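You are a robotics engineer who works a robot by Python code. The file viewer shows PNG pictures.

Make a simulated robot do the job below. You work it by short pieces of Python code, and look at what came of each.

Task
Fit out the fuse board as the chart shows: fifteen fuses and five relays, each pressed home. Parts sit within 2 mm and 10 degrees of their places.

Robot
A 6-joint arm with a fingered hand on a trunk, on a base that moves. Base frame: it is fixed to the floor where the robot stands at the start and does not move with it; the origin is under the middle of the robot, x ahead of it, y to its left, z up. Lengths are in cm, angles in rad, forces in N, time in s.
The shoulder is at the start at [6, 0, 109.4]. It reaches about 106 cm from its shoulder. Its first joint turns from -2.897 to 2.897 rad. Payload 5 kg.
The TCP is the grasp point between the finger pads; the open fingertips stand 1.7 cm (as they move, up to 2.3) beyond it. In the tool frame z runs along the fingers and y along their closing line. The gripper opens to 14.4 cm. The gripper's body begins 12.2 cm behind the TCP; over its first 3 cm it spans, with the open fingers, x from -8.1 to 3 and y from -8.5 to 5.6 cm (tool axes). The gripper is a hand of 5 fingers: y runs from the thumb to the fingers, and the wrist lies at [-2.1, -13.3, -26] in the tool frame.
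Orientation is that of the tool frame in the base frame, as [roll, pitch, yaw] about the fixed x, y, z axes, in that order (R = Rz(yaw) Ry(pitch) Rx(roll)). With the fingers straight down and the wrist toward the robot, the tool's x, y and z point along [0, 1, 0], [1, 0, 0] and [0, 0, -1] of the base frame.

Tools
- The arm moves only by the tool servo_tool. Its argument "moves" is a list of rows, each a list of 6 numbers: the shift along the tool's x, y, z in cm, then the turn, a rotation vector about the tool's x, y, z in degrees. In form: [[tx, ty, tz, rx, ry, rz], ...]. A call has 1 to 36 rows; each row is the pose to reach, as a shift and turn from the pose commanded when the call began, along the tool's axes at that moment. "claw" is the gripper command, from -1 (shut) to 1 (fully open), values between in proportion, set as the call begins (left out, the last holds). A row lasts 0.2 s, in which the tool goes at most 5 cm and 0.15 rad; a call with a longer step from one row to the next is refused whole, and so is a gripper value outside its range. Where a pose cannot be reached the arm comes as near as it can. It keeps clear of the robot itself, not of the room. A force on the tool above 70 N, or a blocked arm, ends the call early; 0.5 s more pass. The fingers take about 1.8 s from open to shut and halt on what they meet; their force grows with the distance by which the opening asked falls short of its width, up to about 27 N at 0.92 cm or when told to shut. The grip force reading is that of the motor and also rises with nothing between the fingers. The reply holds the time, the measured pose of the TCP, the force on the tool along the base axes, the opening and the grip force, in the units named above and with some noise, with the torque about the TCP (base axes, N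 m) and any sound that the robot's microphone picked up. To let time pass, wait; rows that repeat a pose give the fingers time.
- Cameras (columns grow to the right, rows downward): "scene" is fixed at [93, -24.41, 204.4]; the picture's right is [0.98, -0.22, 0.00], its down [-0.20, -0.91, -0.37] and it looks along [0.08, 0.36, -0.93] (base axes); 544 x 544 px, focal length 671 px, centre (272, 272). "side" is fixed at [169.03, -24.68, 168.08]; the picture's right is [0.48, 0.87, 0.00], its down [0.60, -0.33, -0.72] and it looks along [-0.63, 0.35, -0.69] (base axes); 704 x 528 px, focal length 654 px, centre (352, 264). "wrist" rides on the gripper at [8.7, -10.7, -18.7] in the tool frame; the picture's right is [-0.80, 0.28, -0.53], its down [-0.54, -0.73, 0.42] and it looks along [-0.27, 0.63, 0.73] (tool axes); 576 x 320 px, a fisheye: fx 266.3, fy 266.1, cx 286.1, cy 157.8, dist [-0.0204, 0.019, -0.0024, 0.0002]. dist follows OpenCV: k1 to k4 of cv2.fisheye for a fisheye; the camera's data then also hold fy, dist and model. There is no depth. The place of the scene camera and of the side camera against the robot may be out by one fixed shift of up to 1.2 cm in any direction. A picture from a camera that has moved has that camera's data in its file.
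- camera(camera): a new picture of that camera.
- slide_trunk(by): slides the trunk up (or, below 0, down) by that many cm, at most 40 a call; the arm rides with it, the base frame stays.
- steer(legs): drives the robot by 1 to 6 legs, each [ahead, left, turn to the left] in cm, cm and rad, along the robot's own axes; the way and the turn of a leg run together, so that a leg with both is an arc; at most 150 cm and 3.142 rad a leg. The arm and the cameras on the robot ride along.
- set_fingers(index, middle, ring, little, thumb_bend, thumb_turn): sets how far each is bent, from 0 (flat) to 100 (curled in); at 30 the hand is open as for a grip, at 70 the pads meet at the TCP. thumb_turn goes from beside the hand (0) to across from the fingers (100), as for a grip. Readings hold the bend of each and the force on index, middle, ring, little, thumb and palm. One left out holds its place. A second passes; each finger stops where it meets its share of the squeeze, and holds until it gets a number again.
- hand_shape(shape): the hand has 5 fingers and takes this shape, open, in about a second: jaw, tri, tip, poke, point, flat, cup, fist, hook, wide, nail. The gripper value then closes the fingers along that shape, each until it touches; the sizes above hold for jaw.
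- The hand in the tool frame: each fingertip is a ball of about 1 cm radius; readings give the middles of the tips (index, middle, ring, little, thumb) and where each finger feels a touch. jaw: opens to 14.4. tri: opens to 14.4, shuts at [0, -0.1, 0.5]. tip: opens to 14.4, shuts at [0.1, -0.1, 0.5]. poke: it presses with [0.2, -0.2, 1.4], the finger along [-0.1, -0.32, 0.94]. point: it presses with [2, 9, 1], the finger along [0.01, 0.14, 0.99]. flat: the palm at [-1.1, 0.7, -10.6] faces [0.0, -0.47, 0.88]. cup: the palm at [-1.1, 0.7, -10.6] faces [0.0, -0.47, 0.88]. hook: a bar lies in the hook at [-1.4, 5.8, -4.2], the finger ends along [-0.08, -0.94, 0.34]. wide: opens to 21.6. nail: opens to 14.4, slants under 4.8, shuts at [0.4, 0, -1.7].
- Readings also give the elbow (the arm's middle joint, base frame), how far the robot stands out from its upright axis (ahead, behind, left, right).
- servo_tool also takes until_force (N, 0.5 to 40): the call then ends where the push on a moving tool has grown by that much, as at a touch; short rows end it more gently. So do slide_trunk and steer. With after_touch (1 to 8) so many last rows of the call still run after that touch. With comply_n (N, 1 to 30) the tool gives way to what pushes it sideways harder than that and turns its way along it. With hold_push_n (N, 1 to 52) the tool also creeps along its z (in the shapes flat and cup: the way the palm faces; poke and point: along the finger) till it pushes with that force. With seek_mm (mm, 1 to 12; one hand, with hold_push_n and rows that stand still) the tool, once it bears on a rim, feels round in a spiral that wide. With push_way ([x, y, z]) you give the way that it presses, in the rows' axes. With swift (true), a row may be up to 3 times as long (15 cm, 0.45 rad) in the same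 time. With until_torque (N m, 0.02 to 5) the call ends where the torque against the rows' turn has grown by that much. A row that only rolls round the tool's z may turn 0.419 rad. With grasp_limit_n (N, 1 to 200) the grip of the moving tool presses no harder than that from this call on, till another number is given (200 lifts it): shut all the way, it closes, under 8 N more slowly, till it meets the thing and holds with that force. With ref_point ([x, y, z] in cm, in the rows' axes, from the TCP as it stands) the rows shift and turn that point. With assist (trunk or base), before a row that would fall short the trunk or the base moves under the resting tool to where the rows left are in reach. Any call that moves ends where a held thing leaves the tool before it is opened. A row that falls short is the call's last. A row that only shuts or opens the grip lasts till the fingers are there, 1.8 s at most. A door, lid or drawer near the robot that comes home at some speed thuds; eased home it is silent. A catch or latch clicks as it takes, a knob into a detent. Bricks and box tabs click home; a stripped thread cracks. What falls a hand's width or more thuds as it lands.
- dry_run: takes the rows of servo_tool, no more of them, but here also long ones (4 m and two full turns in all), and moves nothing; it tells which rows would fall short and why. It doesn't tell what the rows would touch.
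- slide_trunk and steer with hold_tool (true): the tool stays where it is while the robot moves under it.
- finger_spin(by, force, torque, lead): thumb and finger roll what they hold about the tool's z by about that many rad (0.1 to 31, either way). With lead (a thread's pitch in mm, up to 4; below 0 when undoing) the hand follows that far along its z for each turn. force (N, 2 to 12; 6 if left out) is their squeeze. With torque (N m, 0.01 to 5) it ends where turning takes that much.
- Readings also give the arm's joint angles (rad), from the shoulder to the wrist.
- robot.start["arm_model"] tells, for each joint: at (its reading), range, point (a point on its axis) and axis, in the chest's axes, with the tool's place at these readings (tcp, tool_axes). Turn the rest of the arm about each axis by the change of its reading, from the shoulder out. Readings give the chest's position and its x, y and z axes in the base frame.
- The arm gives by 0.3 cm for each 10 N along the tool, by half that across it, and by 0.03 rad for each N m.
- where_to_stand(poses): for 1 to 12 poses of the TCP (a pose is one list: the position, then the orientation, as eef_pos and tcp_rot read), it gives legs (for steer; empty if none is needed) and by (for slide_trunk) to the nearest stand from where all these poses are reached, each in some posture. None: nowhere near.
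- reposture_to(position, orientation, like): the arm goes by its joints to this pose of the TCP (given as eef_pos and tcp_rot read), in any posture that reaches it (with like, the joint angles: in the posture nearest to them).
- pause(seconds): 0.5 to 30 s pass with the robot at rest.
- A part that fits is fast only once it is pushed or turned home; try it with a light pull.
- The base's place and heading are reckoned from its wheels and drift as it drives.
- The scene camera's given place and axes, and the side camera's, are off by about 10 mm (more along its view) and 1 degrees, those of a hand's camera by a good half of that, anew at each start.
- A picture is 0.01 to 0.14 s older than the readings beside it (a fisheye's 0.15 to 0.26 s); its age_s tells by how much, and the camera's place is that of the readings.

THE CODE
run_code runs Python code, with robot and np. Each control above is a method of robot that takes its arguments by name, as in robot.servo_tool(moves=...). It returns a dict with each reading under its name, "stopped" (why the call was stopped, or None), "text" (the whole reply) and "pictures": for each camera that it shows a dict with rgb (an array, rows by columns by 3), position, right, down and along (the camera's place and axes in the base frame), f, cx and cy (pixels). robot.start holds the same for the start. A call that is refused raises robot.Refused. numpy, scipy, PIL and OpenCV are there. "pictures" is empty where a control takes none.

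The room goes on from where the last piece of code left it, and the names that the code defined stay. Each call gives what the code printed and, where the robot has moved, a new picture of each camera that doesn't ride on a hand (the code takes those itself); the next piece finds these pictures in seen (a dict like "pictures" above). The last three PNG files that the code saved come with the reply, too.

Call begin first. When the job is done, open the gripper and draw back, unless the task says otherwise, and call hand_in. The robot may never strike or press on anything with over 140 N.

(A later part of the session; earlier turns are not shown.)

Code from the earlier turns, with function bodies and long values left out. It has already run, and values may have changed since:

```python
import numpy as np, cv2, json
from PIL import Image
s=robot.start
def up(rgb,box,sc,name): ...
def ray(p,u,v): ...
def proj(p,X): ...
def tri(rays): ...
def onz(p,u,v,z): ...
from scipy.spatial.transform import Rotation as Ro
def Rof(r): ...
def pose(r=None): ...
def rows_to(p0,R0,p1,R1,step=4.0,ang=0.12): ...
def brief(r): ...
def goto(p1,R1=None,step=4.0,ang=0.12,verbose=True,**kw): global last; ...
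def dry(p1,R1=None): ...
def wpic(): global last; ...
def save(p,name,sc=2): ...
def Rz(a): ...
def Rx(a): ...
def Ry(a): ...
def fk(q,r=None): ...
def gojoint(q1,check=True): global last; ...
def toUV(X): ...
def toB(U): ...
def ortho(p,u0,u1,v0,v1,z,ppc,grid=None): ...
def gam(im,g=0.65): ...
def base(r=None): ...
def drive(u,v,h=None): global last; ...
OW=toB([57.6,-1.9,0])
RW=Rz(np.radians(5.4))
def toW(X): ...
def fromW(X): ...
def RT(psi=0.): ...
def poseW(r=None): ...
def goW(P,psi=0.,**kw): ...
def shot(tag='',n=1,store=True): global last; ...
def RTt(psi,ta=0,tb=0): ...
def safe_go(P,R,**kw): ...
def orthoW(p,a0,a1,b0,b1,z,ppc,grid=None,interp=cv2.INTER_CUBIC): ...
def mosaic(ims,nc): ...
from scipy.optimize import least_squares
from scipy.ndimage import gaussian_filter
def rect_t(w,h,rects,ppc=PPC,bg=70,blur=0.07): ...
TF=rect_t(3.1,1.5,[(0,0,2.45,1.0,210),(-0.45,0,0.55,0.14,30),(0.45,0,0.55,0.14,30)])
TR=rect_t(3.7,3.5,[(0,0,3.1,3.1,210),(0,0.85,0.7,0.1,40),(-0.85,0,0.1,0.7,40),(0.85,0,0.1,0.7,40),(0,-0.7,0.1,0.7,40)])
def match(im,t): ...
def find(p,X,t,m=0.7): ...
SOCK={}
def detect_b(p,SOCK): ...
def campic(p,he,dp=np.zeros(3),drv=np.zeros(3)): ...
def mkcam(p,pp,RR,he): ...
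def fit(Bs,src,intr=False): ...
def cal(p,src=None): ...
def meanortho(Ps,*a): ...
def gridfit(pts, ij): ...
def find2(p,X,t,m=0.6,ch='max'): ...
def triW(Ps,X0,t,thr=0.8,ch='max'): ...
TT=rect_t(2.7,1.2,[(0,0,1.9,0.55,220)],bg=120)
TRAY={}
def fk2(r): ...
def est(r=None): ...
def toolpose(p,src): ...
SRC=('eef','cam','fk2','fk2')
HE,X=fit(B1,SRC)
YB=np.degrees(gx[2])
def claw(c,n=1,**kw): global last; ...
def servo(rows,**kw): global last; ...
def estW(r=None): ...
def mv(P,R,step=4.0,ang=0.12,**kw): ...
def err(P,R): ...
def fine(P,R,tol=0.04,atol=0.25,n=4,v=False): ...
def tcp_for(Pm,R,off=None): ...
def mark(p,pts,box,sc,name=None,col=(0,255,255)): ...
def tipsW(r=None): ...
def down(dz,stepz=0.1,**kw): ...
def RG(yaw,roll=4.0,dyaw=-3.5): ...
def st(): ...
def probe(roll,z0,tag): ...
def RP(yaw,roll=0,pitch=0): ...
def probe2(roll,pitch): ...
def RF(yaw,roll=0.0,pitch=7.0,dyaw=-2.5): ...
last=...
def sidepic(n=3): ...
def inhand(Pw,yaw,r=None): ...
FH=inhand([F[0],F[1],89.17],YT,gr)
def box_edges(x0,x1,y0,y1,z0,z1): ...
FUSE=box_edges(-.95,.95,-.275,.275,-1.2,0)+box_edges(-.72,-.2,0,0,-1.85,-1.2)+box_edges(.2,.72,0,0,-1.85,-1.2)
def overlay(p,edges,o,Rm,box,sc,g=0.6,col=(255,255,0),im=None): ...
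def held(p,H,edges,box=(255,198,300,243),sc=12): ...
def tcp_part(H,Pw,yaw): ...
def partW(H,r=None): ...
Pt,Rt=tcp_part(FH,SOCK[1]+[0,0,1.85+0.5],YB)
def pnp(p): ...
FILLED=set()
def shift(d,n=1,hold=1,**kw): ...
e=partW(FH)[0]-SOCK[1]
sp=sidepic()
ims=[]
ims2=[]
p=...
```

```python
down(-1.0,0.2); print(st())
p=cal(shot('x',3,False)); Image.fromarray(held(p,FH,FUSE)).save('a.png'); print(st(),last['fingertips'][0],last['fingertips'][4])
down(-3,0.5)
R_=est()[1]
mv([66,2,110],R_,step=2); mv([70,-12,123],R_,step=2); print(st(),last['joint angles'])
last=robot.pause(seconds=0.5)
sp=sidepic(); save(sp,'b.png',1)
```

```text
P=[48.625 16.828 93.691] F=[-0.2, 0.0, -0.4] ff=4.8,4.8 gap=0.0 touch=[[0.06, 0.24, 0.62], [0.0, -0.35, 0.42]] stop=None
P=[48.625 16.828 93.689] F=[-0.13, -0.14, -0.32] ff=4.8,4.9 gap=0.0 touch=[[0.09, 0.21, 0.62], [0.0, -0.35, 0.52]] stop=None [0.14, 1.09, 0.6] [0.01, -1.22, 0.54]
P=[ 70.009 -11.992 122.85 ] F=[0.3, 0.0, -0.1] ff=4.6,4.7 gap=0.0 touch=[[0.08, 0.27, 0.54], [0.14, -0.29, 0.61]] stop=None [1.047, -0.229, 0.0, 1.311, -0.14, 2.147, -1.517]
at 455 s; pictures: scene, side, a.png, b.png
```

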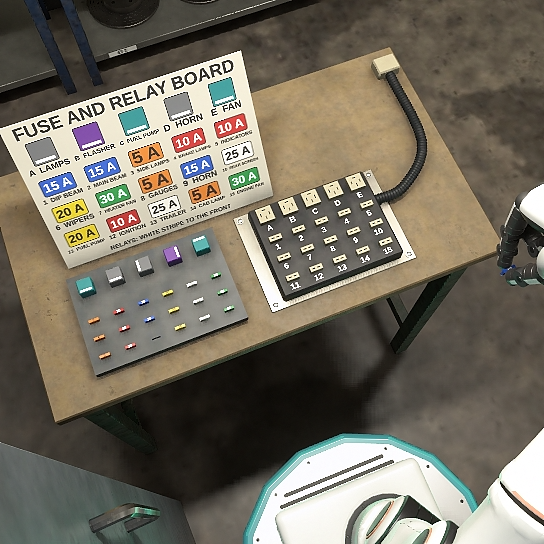

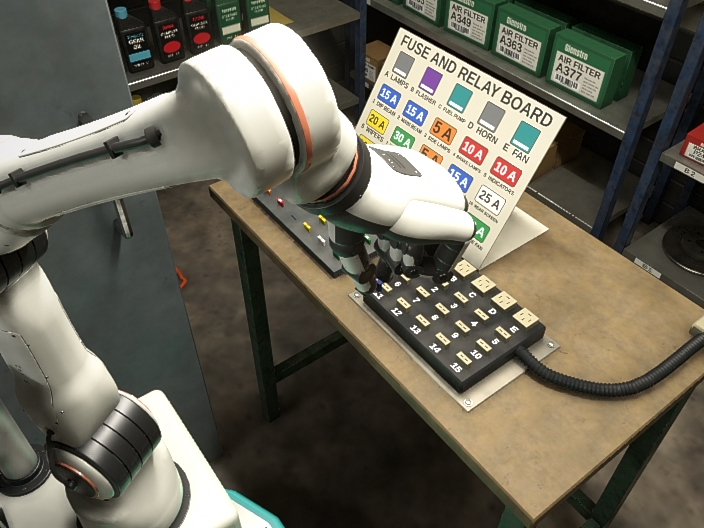

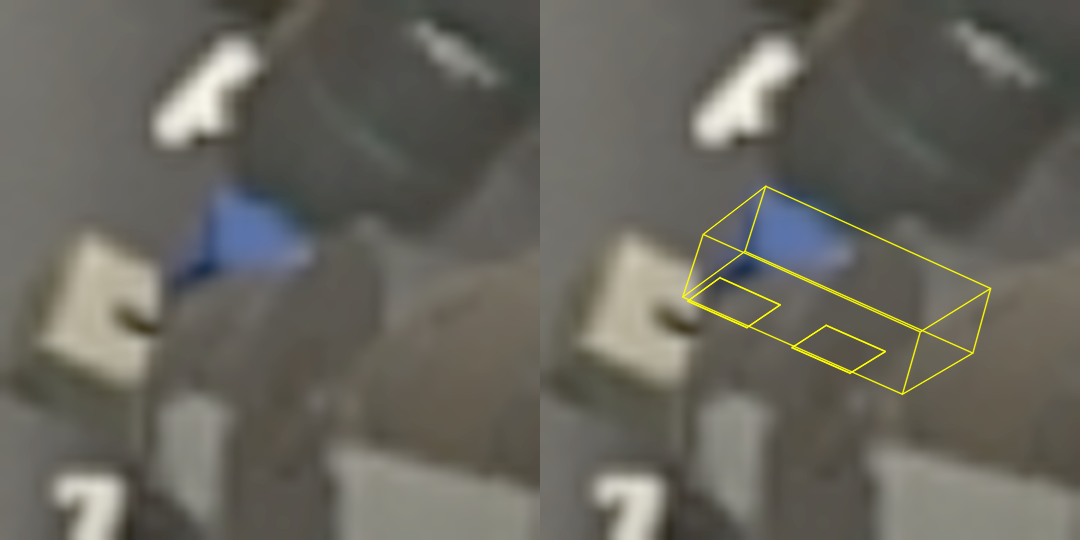

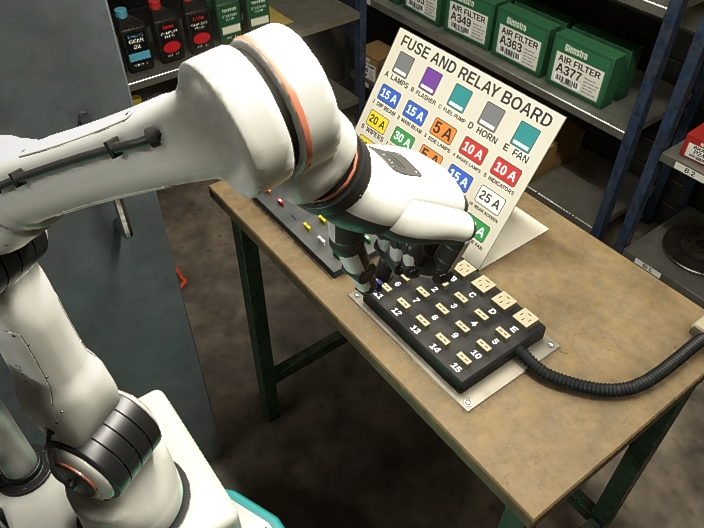

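```python
mv([76,4,120],R_,step=2)
def fixcal(p0):
    # move the start-frame camera into the present odometry frame, then refine on the sockets
    O0=np.array([59.47,2.27,0]); R0_=Rz(np.radians(8.0))
    M=RW@R0_.T
    q=dict(p0); q['position']=OW+M@(np.array(p0['position'])-O0)
    for k in ('right','down','along'): q[k]=M@np.array(p0[k])
    return q
def adj(q,x):
    r=dict(q); r['position']=q['position']+x[:3]; Rr=Ro.from_rotvec(x[3:6]).as_matrix()
    for k in ('right','down','along'): r[k]=Rr@q[k]
    return r
FIX={}
for nm in ('side','scene'):
    q=fixcal(s['pictures'][nm]); x=np.zeros(6)
    for it,m in enumerate([1.9,0.6,0.4]):
        qq=adj(q,x); obs={}
        for k,Xs in SOCK.items():
            Y,sc_,_=find(qq,Xs,gaussian_filter(TR if isinstance(k,str) else TF,2),m=m)
            if Y is not None and sc_>0.7: obs[k]=proj(qq,fromW(Y))[0]
        Xs=fromW(np.array([SOCK[k] for k in obs])); U=np.array(list(obs.values()))
        if it>0:
            ex=[(k,find2(qq,v,gaussian_filter(TT,2),m=0.8)) for k,v in TRAY.items()]
            ex=[(k,r) for k,r in ex if r[0] is not None and r[1]>0.7]
            if it>1 and ex: Xs=np.vstack([Xs,fromW(np.array([TRAY[k] for k,r in ex]))]); U=np.vstack([U,proj(qq,fromW(np.array([r[0] for k,r in ex])))])
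        r=least_squares(lambda x:np.r_[(proj(adj(q,x),Xs)-U).ravel()/0.2,x[:3]/2,x[3:]/0.02],x,loss='soft_l1'); x=r.x
        print(nm,len(U),x,np.sqrt(np.mean(r.fun[:-6]**2))*0.2)
    FIX[nm]={k:v for k,v in adj(q,x).items() if k!='rgb'}
def fixpic(nm,n=3):
    ps=[robot.camera(camera=nm)['pictures'][nm] for i in range(n)]
    p=dict(FIX[nm]); p['rgb']=np.mean([x['rgb'] for x in ps],0).round().astype(np.uint8); return p
def sideheld(H,edges,half=22,sc=12,nm='side'):
    sp=fixpic(nm); pp,RR=est(); o=pp+RR@H[0]; u,v=proj(sp,o)[0].astype(int); box=(u-half,v-half+5,u+half,v+half+5)
    return np.hstack([overlay(sp,[],0,0,box,sc),overlay(sp,edges,o,RR@H[1],box,sc)])
Pv=np.array([76,4,120.]); d=fromW(Pv)-FIX['side']['position']; d/=np.linalg.norm(d)
z=np.array([0,0,-1.]); z=z-d*(z@d); z/=np.linalg.norm(z)
Rf=np.array([-d,np.cross(-z,-d),-z]).T   # fuse frame: x toward the camera, z up
Rv=Rf@FH[1].T
ims=[]
r=robot.dry_run(moves=rows_to(*est(),fromW(Pv),Rv)); print(r['text'][:200])
if 'short' not in r['text']:
    mv(Pv,Rv,step=2,ang=0.07); last=robot.pause(seconds=0.5); print(st())
    Image.fromarray(sideheld(FH,FUSE,sc=16)).save('a.png')
```

```text
side 20 [ 1.001 -0.275  1.293 -0.001 -0.006 -0.004] 0.039274496171154694
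side 20 [ 0.983 -0.292  1.296 -0.001 -0.006 -0.004] 0.035720457419664724
side 38 [ 0.912 -0.324  1.329 -0.001 -0.007 -0.005] 0.10560964400351283
scene 16 [-1.079  0.171  0.698 -0.003  0.001 -0.028] 0.02576098358034118
scene 18 [-1.13   0.216  0.732 -0.004  0.001 -0.028] 0.024576377540716145
scene 36 [-1.204  0.029  0.393 -0.001 -0.001 -0.028] 0.0817741657628974
every row is in reach
fingertips at the last pose, as now bent (base frame): [[133.6, 17.7, 119.4], [130.1, 19.7, 127.0], [130.6, 18.4, 129.3], [131.0, 17.5, 130.8], [131.9, 16.3, 119.5]]
P=[ 75.988   4.038 119.935] F=[0.04, -0.37, 0.36] ff=4.5,4.5 gap=0.0 touch=[[0.08, 0.19, 0.6], [0.11, -0.29, 0.57]] stop=None
at 462 s; pictures: scene, side, a.png
```

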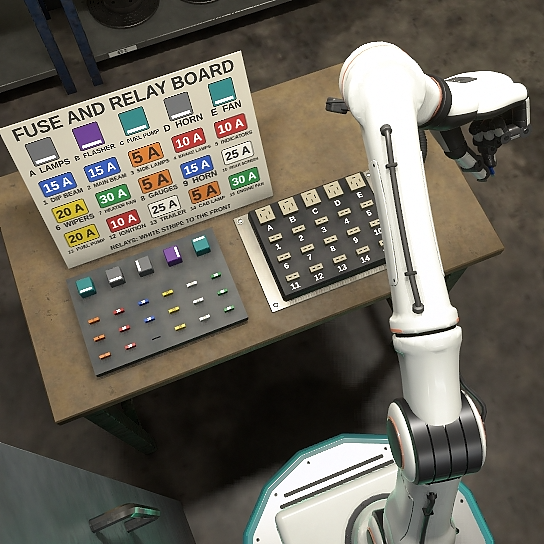

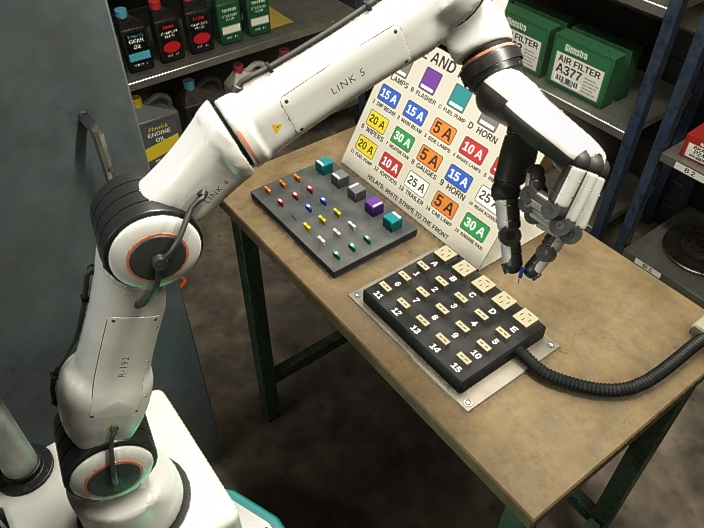

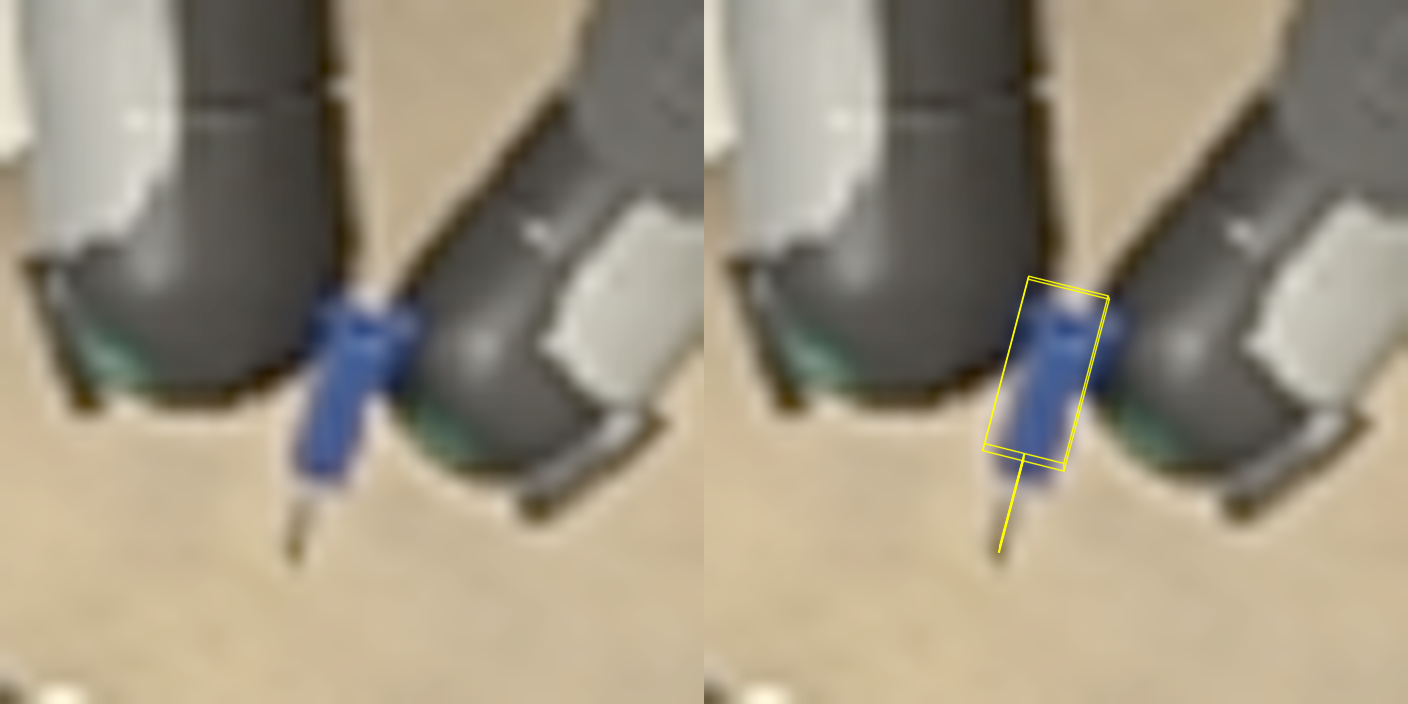

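```python
def viewpose(Pv,H,az,tilt=0):
    d=fromW(Pv)-FIX['side']['position']; d/=np.linalg.norm(d)
    z=np.array([0,0,-1.]); z=z-d*(z@d); z/=np.linalg.norm(z)
    Rf=np.array([-d,np.cross(-z,-d),-z]).T
    return Rf@Rz(np.radians(az))@H[1].T
ims=[]
for Pv,az in [([74,3,116],45),([72,2,112],88)]:
    Pv=np.array(Pv,float); Rv=viewpose(Pv,FH,az)
    r=robot.dry_run(moves=rows_to(*est(),fromW(Pv),Rv)); print(r['text'][:100])
    if 'short' not in r['text']:
        mv(Pv,Rv,step=2,ang=0.07); last=robot.pause(seconds=0.5); print(st(),last['joint angles'])
        ims.append(sideheld(FH,FUSE,sc=14))
Image.fromarray(np.vstack(ims)).save('a.png')
```

```text
every row is in reach
fingertips at the last pose, as now bent (base frame): [[131.1, 16.5, 115.0], 
P=[ 74.      2.992 116.1  ] F=[0.01, 0.03, -0.22] ff=5.3,5.2 gap=0.0 touch=[[0.13, 0.23, 0.54], [0.09, -0.37, 0.64]] stop=None [0.309, 0.272, 0.0, 0.887, -1.197, 2.206, -1.122]
would fall short: row 7 (row 7: joint 5 at its end (1 is at the shoulder); short by 0.2 cm and 0.052
at 465 s; pictures: scene, side, a.png
```

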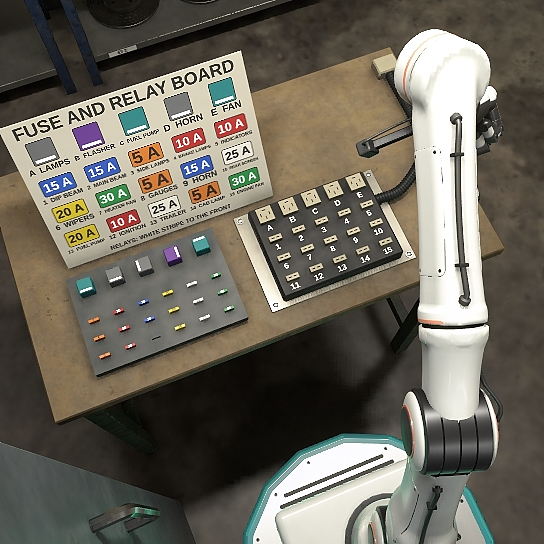

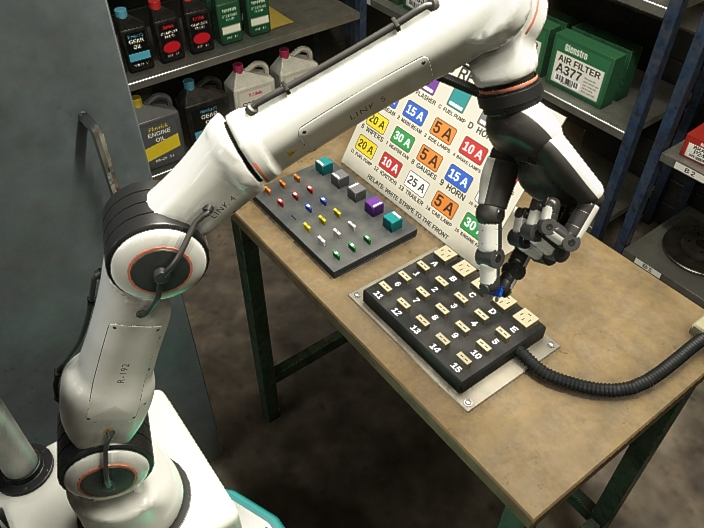

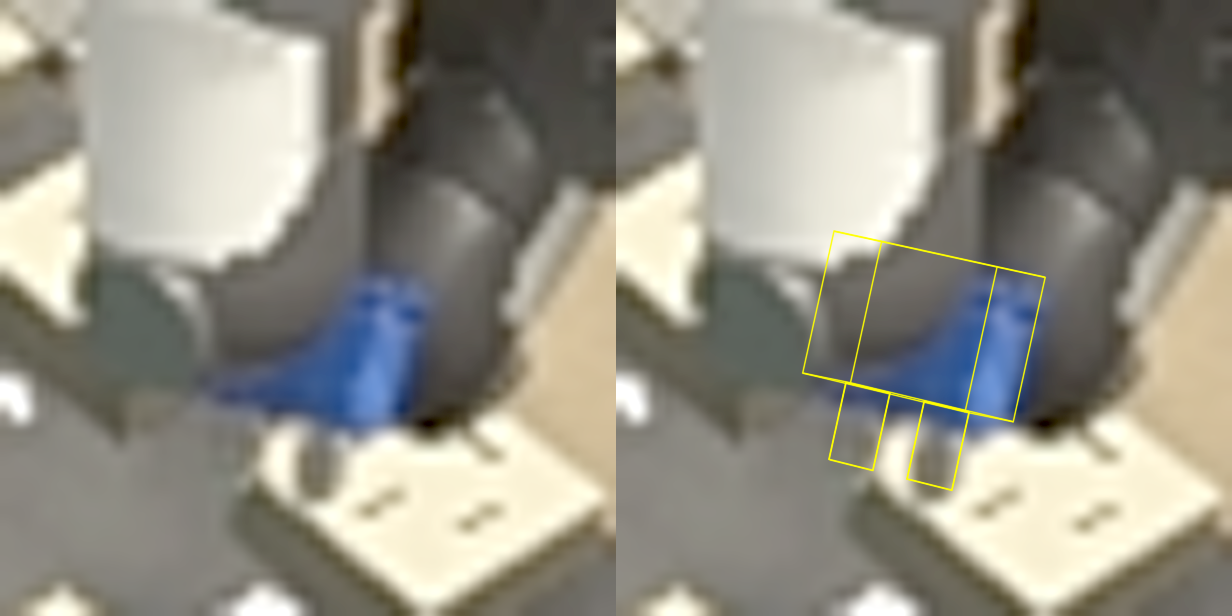

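```python
def pnp2(p):
    obs=detect_b(p,{k:v for k,v in SOCK.items() if k not in FILLED}); ks=list(obs)
    pp,RR=toolpose(p,SRC)
    if len(ks)<2: return pp,RR,len(ks),0
    X=fromW(np.array([SOCK[k] for k in ks])); U=np.array([obs[k] for k in ks])
    def f(x): return np.r_[((proj(mkcam(p,pp+RW@x[:3],Ro.from_rotvec(x[3:]).as_matrix()@RR,HE),X)-U)/0.15).ravel(),x[:3]/0.05,x[3:]/0.0015]
    r=least_squares(f,np.zeros(6),loss='soft_l1')
    return pp+RW@r.x[:3],Ro.from_rotvec(r.x[3:]).as_matrix()@RR,len(ks),np.sqrt(np.mean(r.fun[:-6]**2))*0.15
def look(H,k,L=1.85):
    p=cal(shot('x',2,False)); pp,RR,n,e=pnp2(p)
    tip=toW(pp+RR@(H[0]+H[1]@np.array([0,0,-L])))-SOCK[k]
    ang=np.degrees(Ro.from_matrix(RW.T@RR@H[1]).as_rotvec())-[0,0,YB]
    return p,tip,ang,n
Pt,Rt=tcp_part(FH,SOCK[1]+[0,0,1.85+0.6],YB)
mv([64,8,104],Rt,step=2,ang=0.07); mv(Pt+[0,0,3],Rt,step=2); fine(Pt+[0,0,1.0],Rt,tol=0.1,atol=0.3); down(0.9,0.2)
for i in range(4):
    p,tip,ang,n=look(FH,1); print('tip',tip,ang,n,'est',partW(FH)[0]-SOCK[1]-[0,0,1.85],last['mean force'])
    if tip[2]<0.12: break
    shift([-tip[0],-tip[1],-min(0.25,tip[2]-0.05)],2)
print(st(),last['fingertips'][0],last['fingertips'][4])
Image.fromarray(held(p,FH,FUSE)).save('a.png')
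```

```text
tip [0.021 0.093 0.606] [ 0.103  0.294 -0.083] 6 est [0.087 0.017 0.813] [-0.12, -0.24, -0.18]
tip [ 0.007 -0.005  0.374] [ 0.045  0.297 -0.069] 5 est [-0.019 -0.118  0.482] [0.02, -0.13, -0.06]
tip [-0.044  0.031  0.119] [ 0.105  0.232 -0.072] 6 est [-0.008 -0.041  0.307] [0.1, -0.11, 0.17]
P=[48.583 16.89  93.305] F=[0.1, -0.11, 0.17] ff=4.7,4.4 gap=0.0 touch=[[0.07, 0.15, 0.6], [0.06, -0.29, 0.58]] stop=None [0.14, 1.09, 0.6] [-0.05, -1.23, 0.49]
at 476 s; pictures: scene, side, a.png
```

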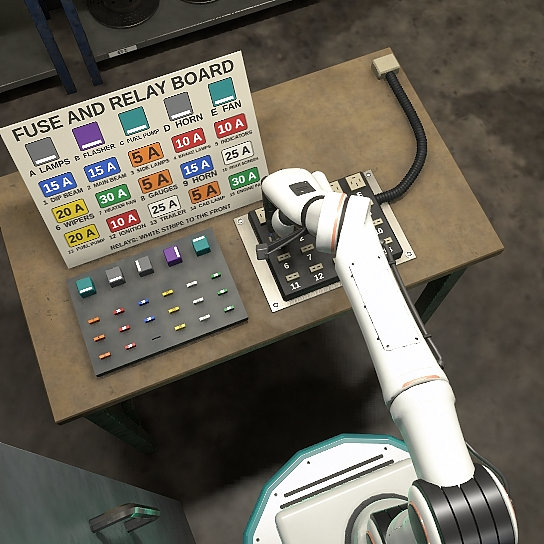

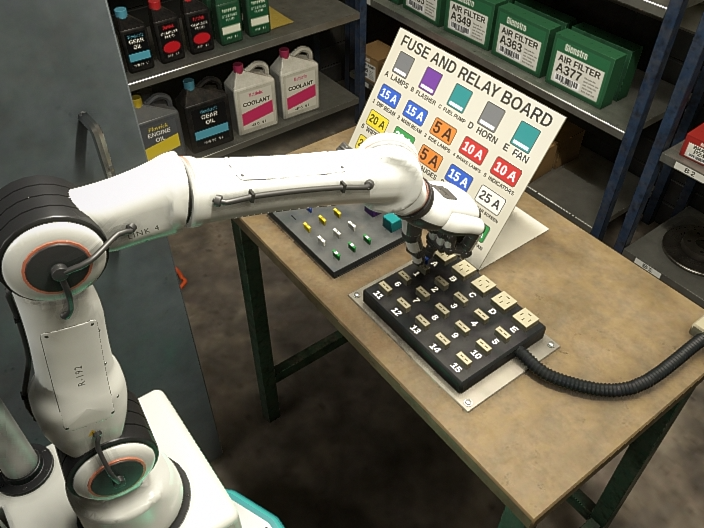

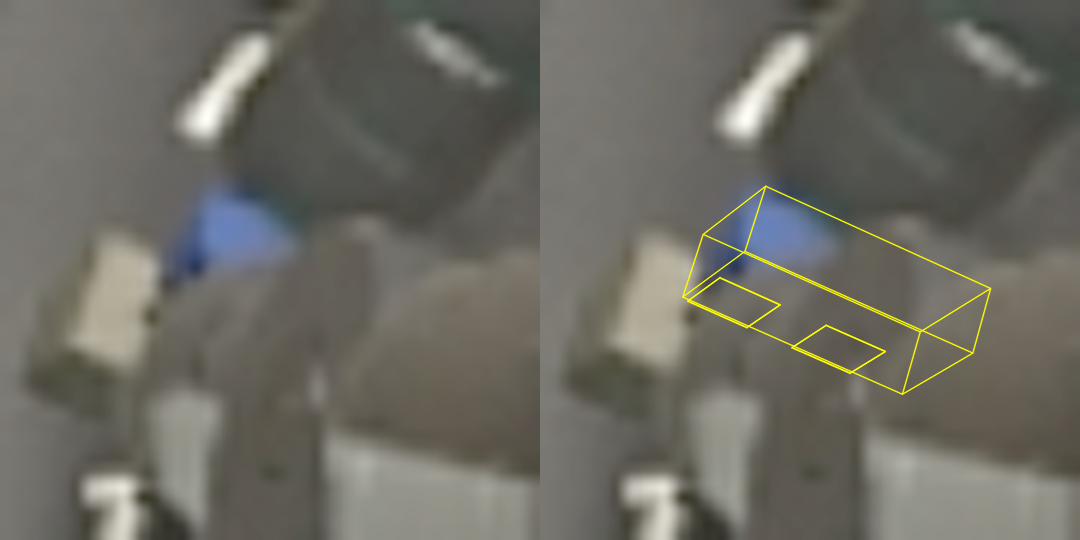

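```python
ims=[]
shift([0.06,-0.02,0],1)
for i in range(8):
    down(0.1,0.05); p,tip,ang,n=look(FH,1); print('tip',tip,st()[26:])
    ims.append(held(p,FH,FUSE,sc=9)[:,405:])
    if last['mean force'][2]>7: break
Image.fromarray(mosaic(ims,4)).save('a.png')
sp=fixpic('side'); up(gam(sp['rgb'],0.6),(395,240,445,290),16,'c.png')
```

```text
tip [ 0.062 -0.024  0.084] =[0.04, 0.41, 1.04] ff=4.8,4.5 gap=0.0 touch=[[0.11, 0.22, 0.7], [0.12, -0.31, 0.53]] stop=None
tip [ 0.045  0.005 -0.014] =[-0.52, 0.3, 1.29] ff=5.1,4.7 gap=0.0 touch=[[0.07, 0.17, 0.6], [0.22, -0.31, 0.5]] stop=None
tip [-0.047 -0.022  0.006] =[0.26, 0.56, 1.07] ff=5.2,4.7 gap=0.0 touch=[[0.12, 0.28, 0.62], [0.1, -0.33, 0.51]] stop=None
tip [-0.002 -0.058 -0.096] =[0.2, 0.67, 2.36] ff=5.6,4.7 gap=0.0 touch=[[0.06, 0.16, 0.72], [0.16, -0.34, 0.46]] stop=None
tip [ 0.01  -0.024 -0.175] =[-0.05, 0.51, 3.68] ff=5.5,5.0 gap=0.0 touch=[[0.11, 0.17, 0.57], [0.12, -0.25, 0.51]] stop=None
tip [-0.045 -0.064 -0.3  ] =[0.24, 0.0, 3.98] ff=5.0,5.1 gap=0.0 touch=[[0.16, 0.2, 0.58], [0.08, -0.27, 0.4]] stop=None
tip [ 0.006 -0.052 -0.365] =[-0.57, 0.03, 3.47] ff=4.7,5.2 gap=0.0 touch=[[0.11, 0.23, 0.49], [0.1, -0.34, 0.5]] stop=None
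tip [-0.046 -0.035 -0.481] =[0.21, -0.19, 3.37] ff=4.5,4.5 gap=0.0 touch=[[0.17, 0.26, 0.46], [0.07, -0.26, 0.28]] stop=None
at 486 s; pictures: scene, side, a.png, c.png
```

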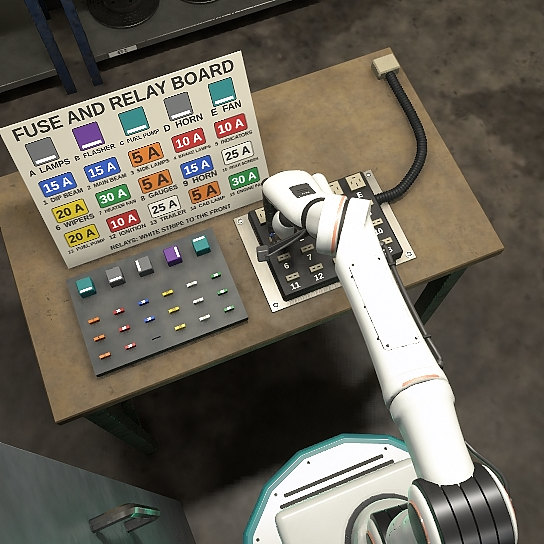

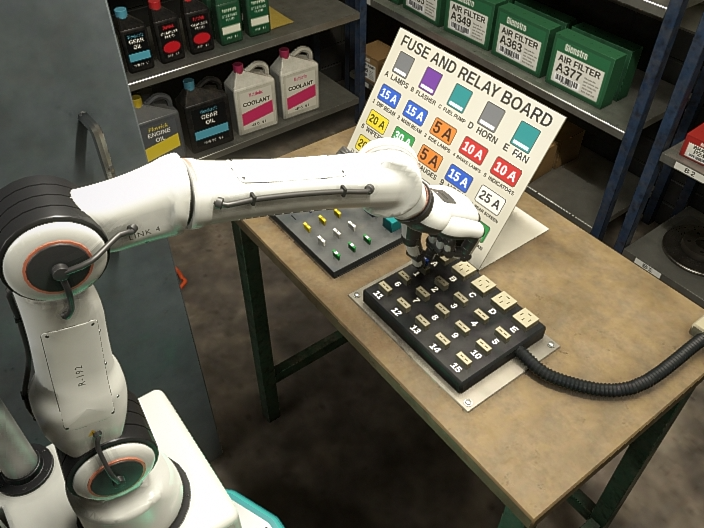

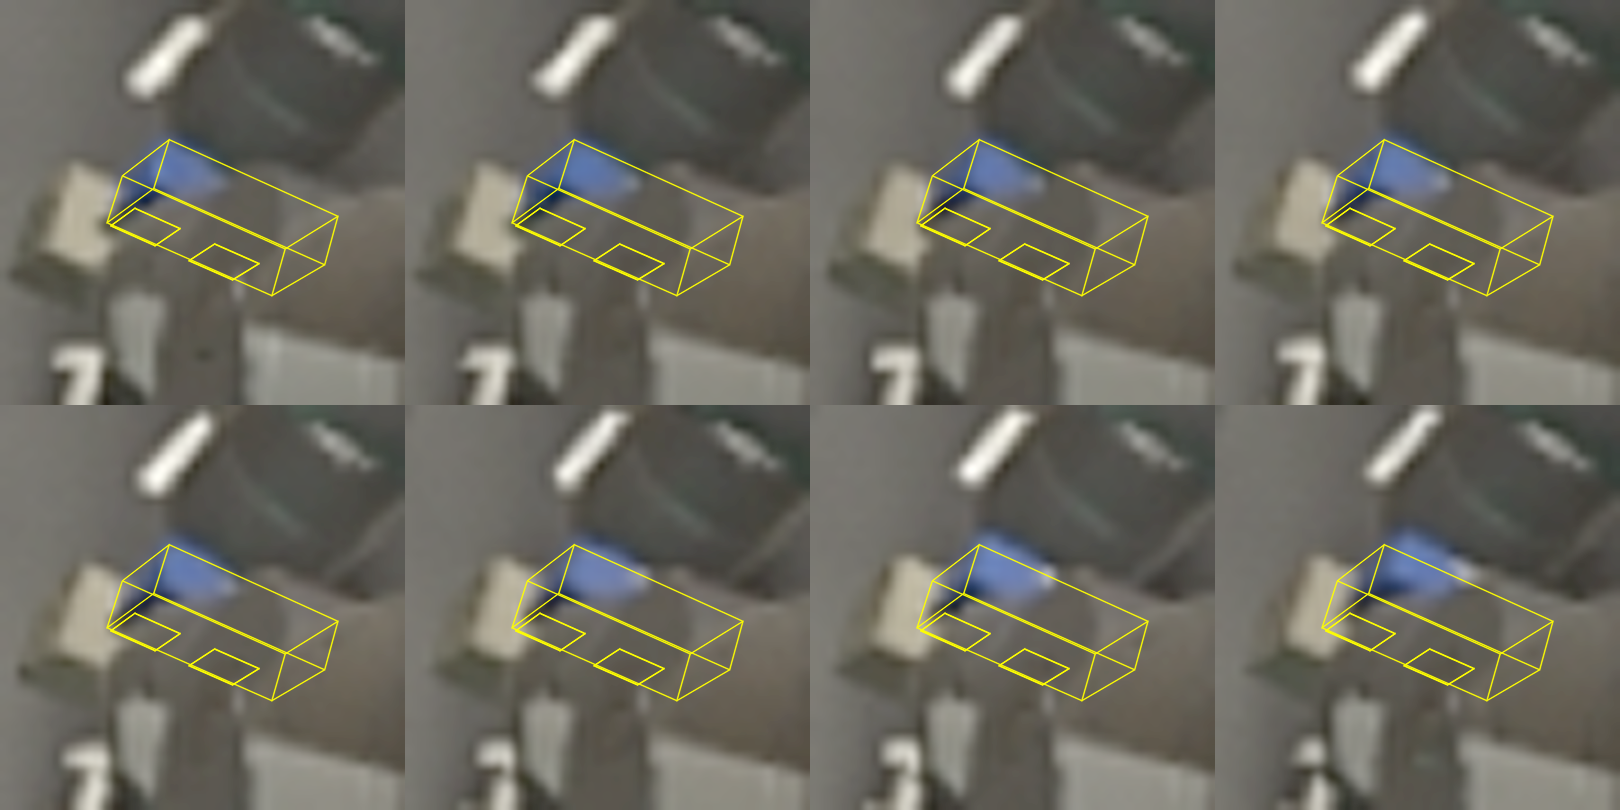

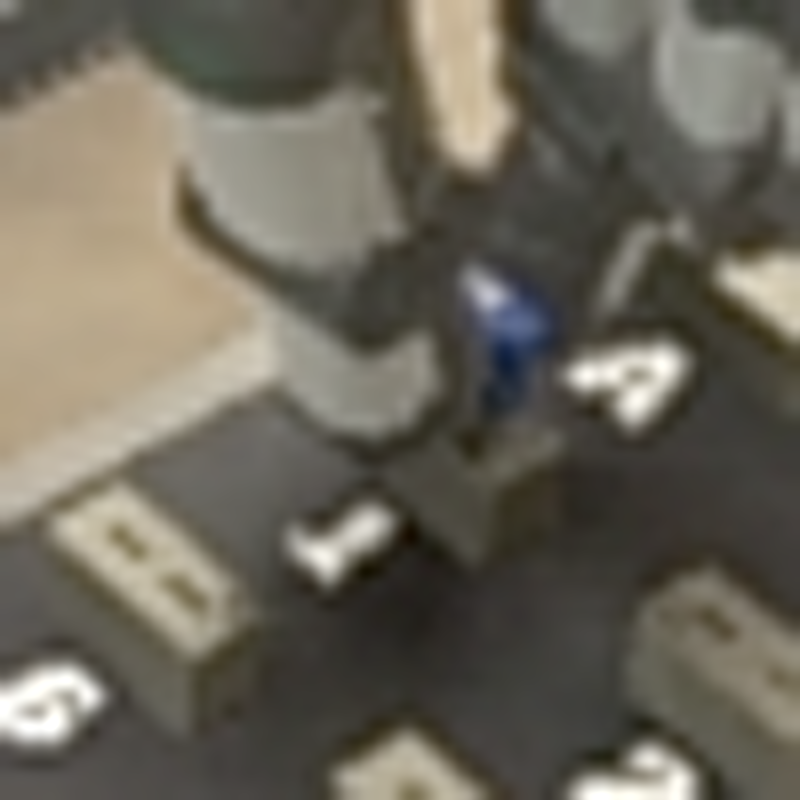

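```python
ims=[];ims2=[]
servo([[0]*6]*3,claw=-1,grasp_limit_n=16); 
for i in range(5):
    if i: down(0.12,0.04)
    p,tip,ang,n=look(FH,1); print('tip',tip,st()[26:])
    ims.append(held(p,FH,FUSE,sc=7)[:,315:]); ims2.append(gam(mark(fixpic('side'),[],(405,245,450,290),7),0.6))
    if last['mean force'][2]>12: break
Image.fromarray(np.vstack([np.hstack(ims),np.hstack(ims2)])).save('a.png')
```

```text
tip [-0.041 -0.029 -0.592] =[-0.01, 1.41, 1.14] ff=9.2,7.5 gap=0.0 touch=[[0.27, 0.17, 0.53], [0.08, -0.25, 0.22]] stop=None
tip [ 0.004 -0.01  -0.693] =[0.76, 1.5, 2.59] ff=16.6,15.0 gap=0.0 touch=[[0.27, 0.17, 0.47], [0.04, -0.16, 0.27]] stop=None
tip [ 0.052 -0.003 -0.715] =[0.84, 1.33, 3.23] ff=16.6,15.3 gap=0.0 touch=[[0.32, 0.12, 0.46], [0.13, -0.29, 0.3]] stop=None
tip [ 0.089  0.053 -0.798] =[0.47, 0.53, 5.56] ff=16.5,16.3 gap=0.0 touch=[[0.3, 0.24, 0.48], [0.1, -0.2, 0.4]] stop=None
tip [ 0.034  0.039 -0.817] =[1.06, 0.71, 6.89] ff=16.5,16.3 gap=0.0 touch=[[0.37, 0.14, 0.47], [0.2, -0.2, 0.47]] stop=None
at 493 s; pictures: scene, side, a.png
```

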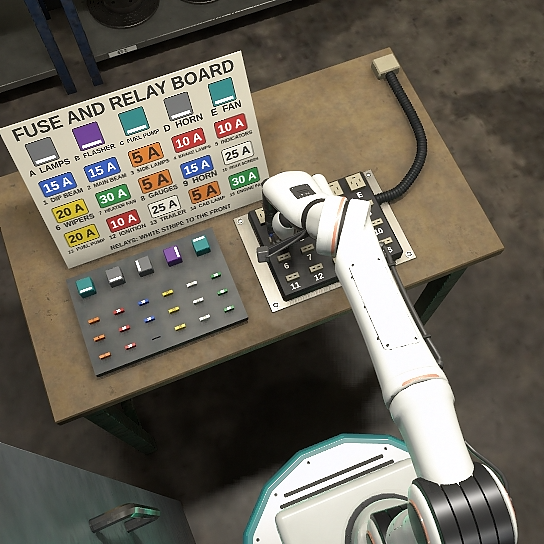

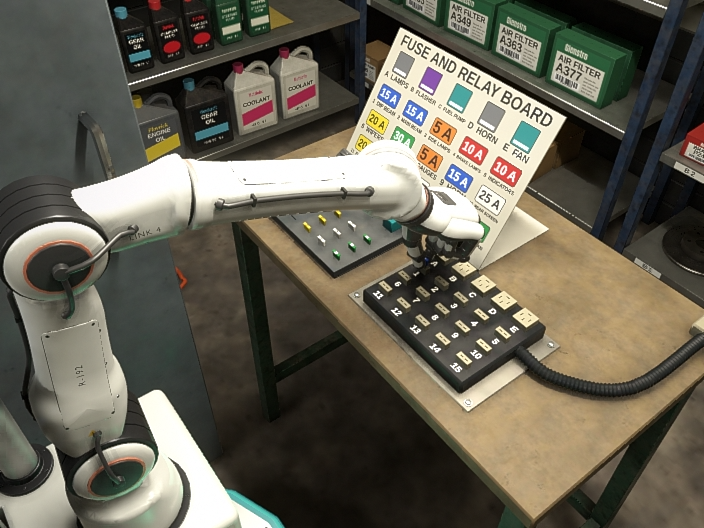

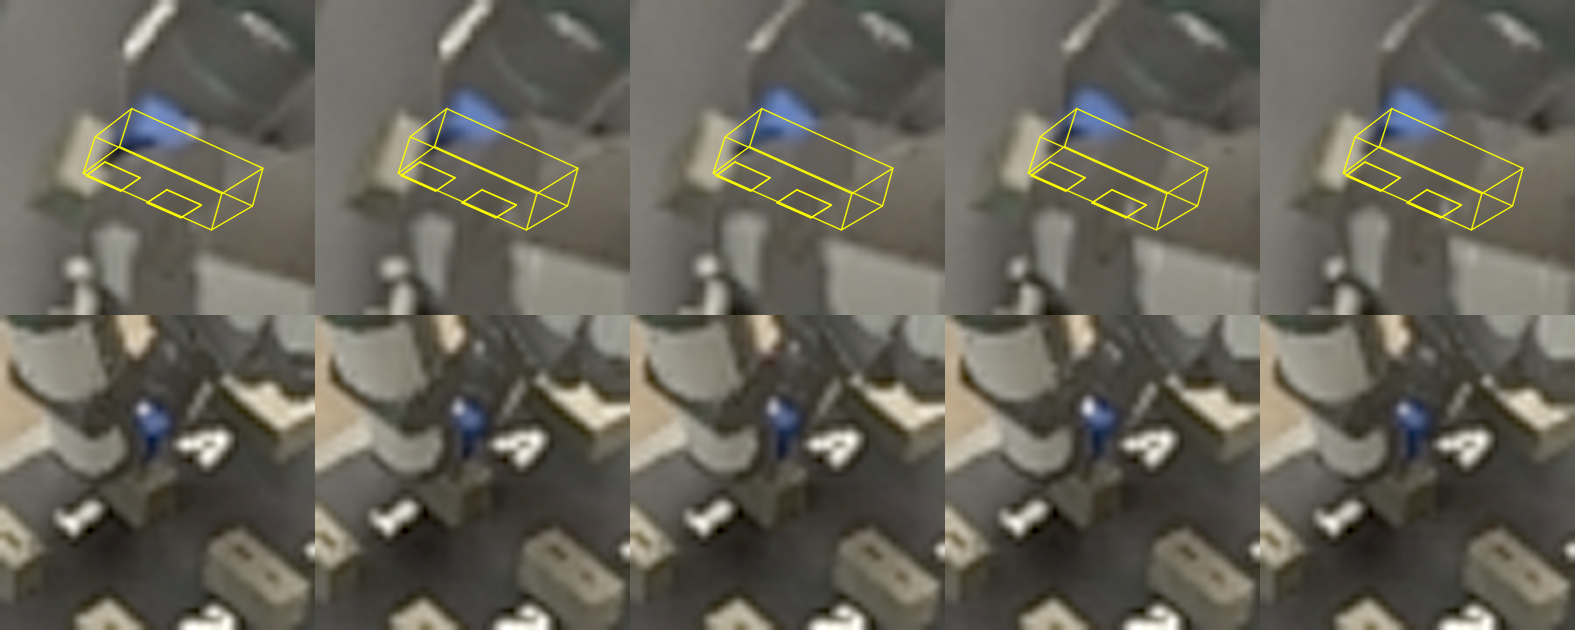

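```python
FUSE=box_edges(-.95,.95,-.29,.29,-0.25,0)+box_edges(-.9,.9,-.21,.21,-1.2,-0.25)+box_edges(-.72,-.2,0,0,-1.85,-1.2)+box_edges(.2,.72,0,0,-1.85,-1.2)
SOCKE=box_edges(-1.225,1.225,-.5,.5,0,0)
def atsock(k,h,p=None,edges=None,sc=14,half=22):
    edges=edges or FUSE
    if p is None: p=cal(shot('x',2,False))
    pp,RR,n,e=pnp2(p); p=mkcam(p,pp,RR,HE); out=[]
    for q in (p,fixpic('side')):
        o=fromW(SOCK[k]+[0,0,h]); Rm=RW@Rz(np.radians(YB)); u,v=proj(q,fromW(SOCK[k]+[0,0,h/2]))[0].astype(int)
        box=(u-half,v-half,u+half,v+half)
        a=overlay(q,[],0,0,box,sc); b=overlay(q,edges,o,Rm,box,sc)
        if not isinstance(k,str): b=overlay(q,SOCKE,fromW(SOCK[k]),Rm,box,sc,col=(0,255,255),im=b)
        out.append(np.hstack([a,b]))
    return np.vstack(out)
Image.fromarray(atsock(1,1.85)).save('a.png'); print(st())
```

```text
P=[48.7   16.917 92.223] F=[1.04, 0.27, 6.34] ff=16.4,16.3 gap=0.0 touch=[[0.31, 0.21, 0.49], [0.25, -0.15, 0.41]] stop=None
at 493 s; pictures: scene, side, a.png
```

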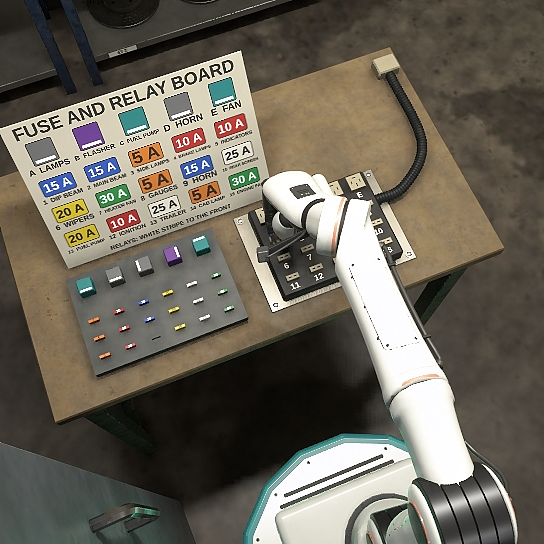

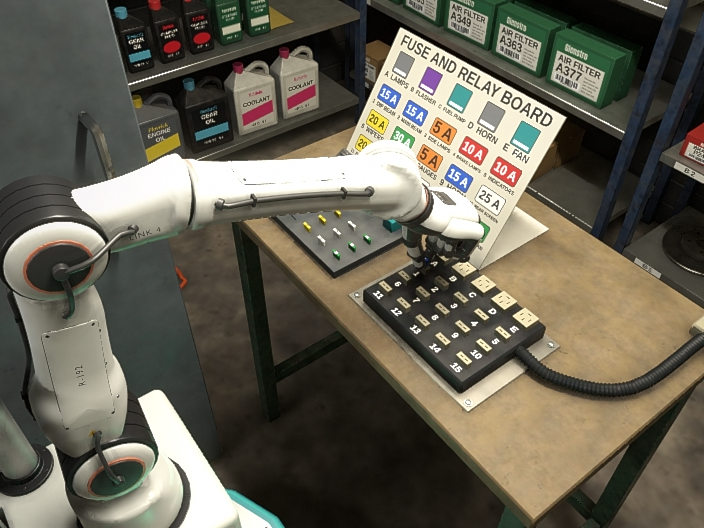

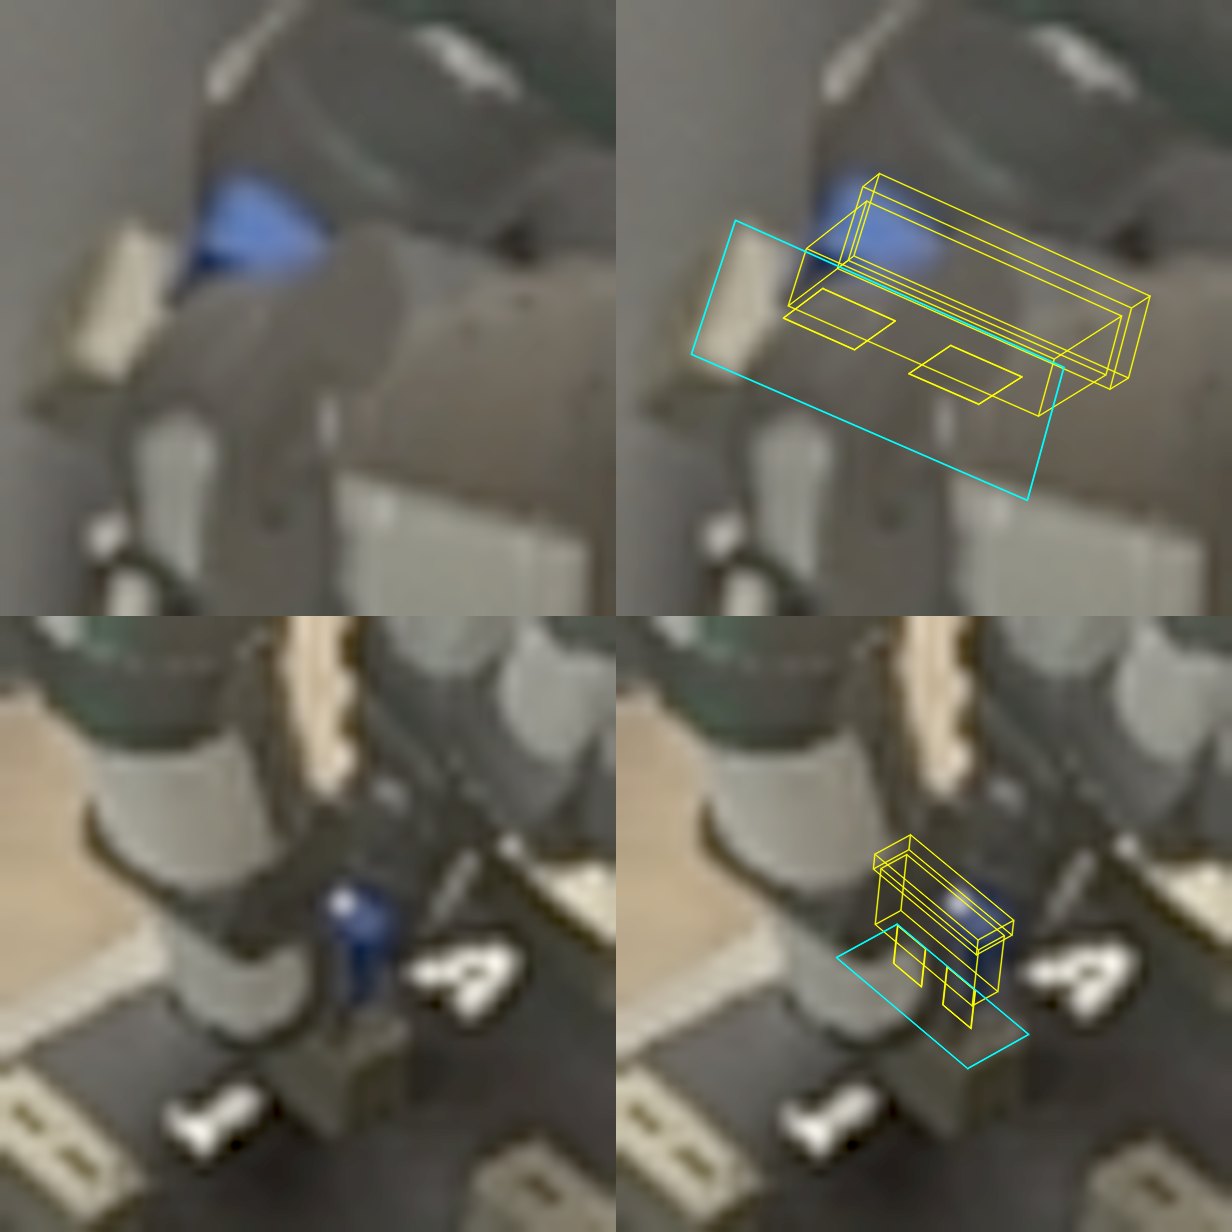

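```python
def downway(): return [float(x) for x in est()[1].T@np.array([0,0,-1.])]
servo([[0]*6]*6,hold_push_n=10,seek_mm=3,push_way=downway()); print(last['text'])
p,tip,ang,n=look(FH,1); print('tip',tip,st())
Image.fromarray(atsock(1,1.85,p)).save('a.png')
```

```text
SOUND ['heard: snap']
clock: 503.8
eef_pos: [104.27, 27.5, 91.81]
tcp_rot: [-3.137, -0.141, -3.096]
ft_force: [-1.6, -0.7, 1.7]
mean force: [1.06, 0.03, 5.7]
wrist_torque: [0.01, 0.01, -0.04]
finger_gap: 0.0
finger_force: 16.4
shape: tip
bend: [70.0, 100.0, 100.0, 100.0, 70.0, 100.0]
finger forces: [16.0, 0.0, 0.0, 0.0, 16.7, 0.0]
fingertips: [[0.49, 0.75, 0.53], [-1.25, -0.28, -8.36], [-3.62, -0.6, -9.23], [-5.34, -0.84, -9.99], [0.21, -1.05, 0.49]]
touch: [[0.55, 0.07, 0.49], -, -, -, [0.42, -0.35, 0.56]]
joint angles: [0.117, -0.003, 0.0, 1.874, 0.079, 0.756, -0.4]
elbow: [109.15, -25.76, 125.99]
joints allow a turn about the tool's z of: [2.269, -1.92]
the tool went since the first touch: [0.13, 0.03, -0.45]
trunk travel left (down, up): [-31.3, 27.7]
robot x, y, heading: [109.64, -35.51, 1.65]
stands out: [69.4, 31.9, 31.9, 31.9]
chest position: [109.48, -35.43, 90.44]
chest axes: [[-0.0791, 0.9969, -0.0007], [-0.9969, -0.0791, -0.0004], [-0.0004, 0.0006, 1.0]]
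heard: snap
stopped in row 6: it sank and bears again, or is held from two sides; the commanded pose is now the measured one
tip [ 0.13   0.056 -1.258] P=[48.746 16.937 91.843] F=[-2.07, -0.31, 2.01] ff=9.0,9.3 gap=0.0 touch=[[0.12, 0.15, 0.46], [0.1, -0.34, 0.45]] stop=None
at 504 s; pictures: scene, side, a.png
```

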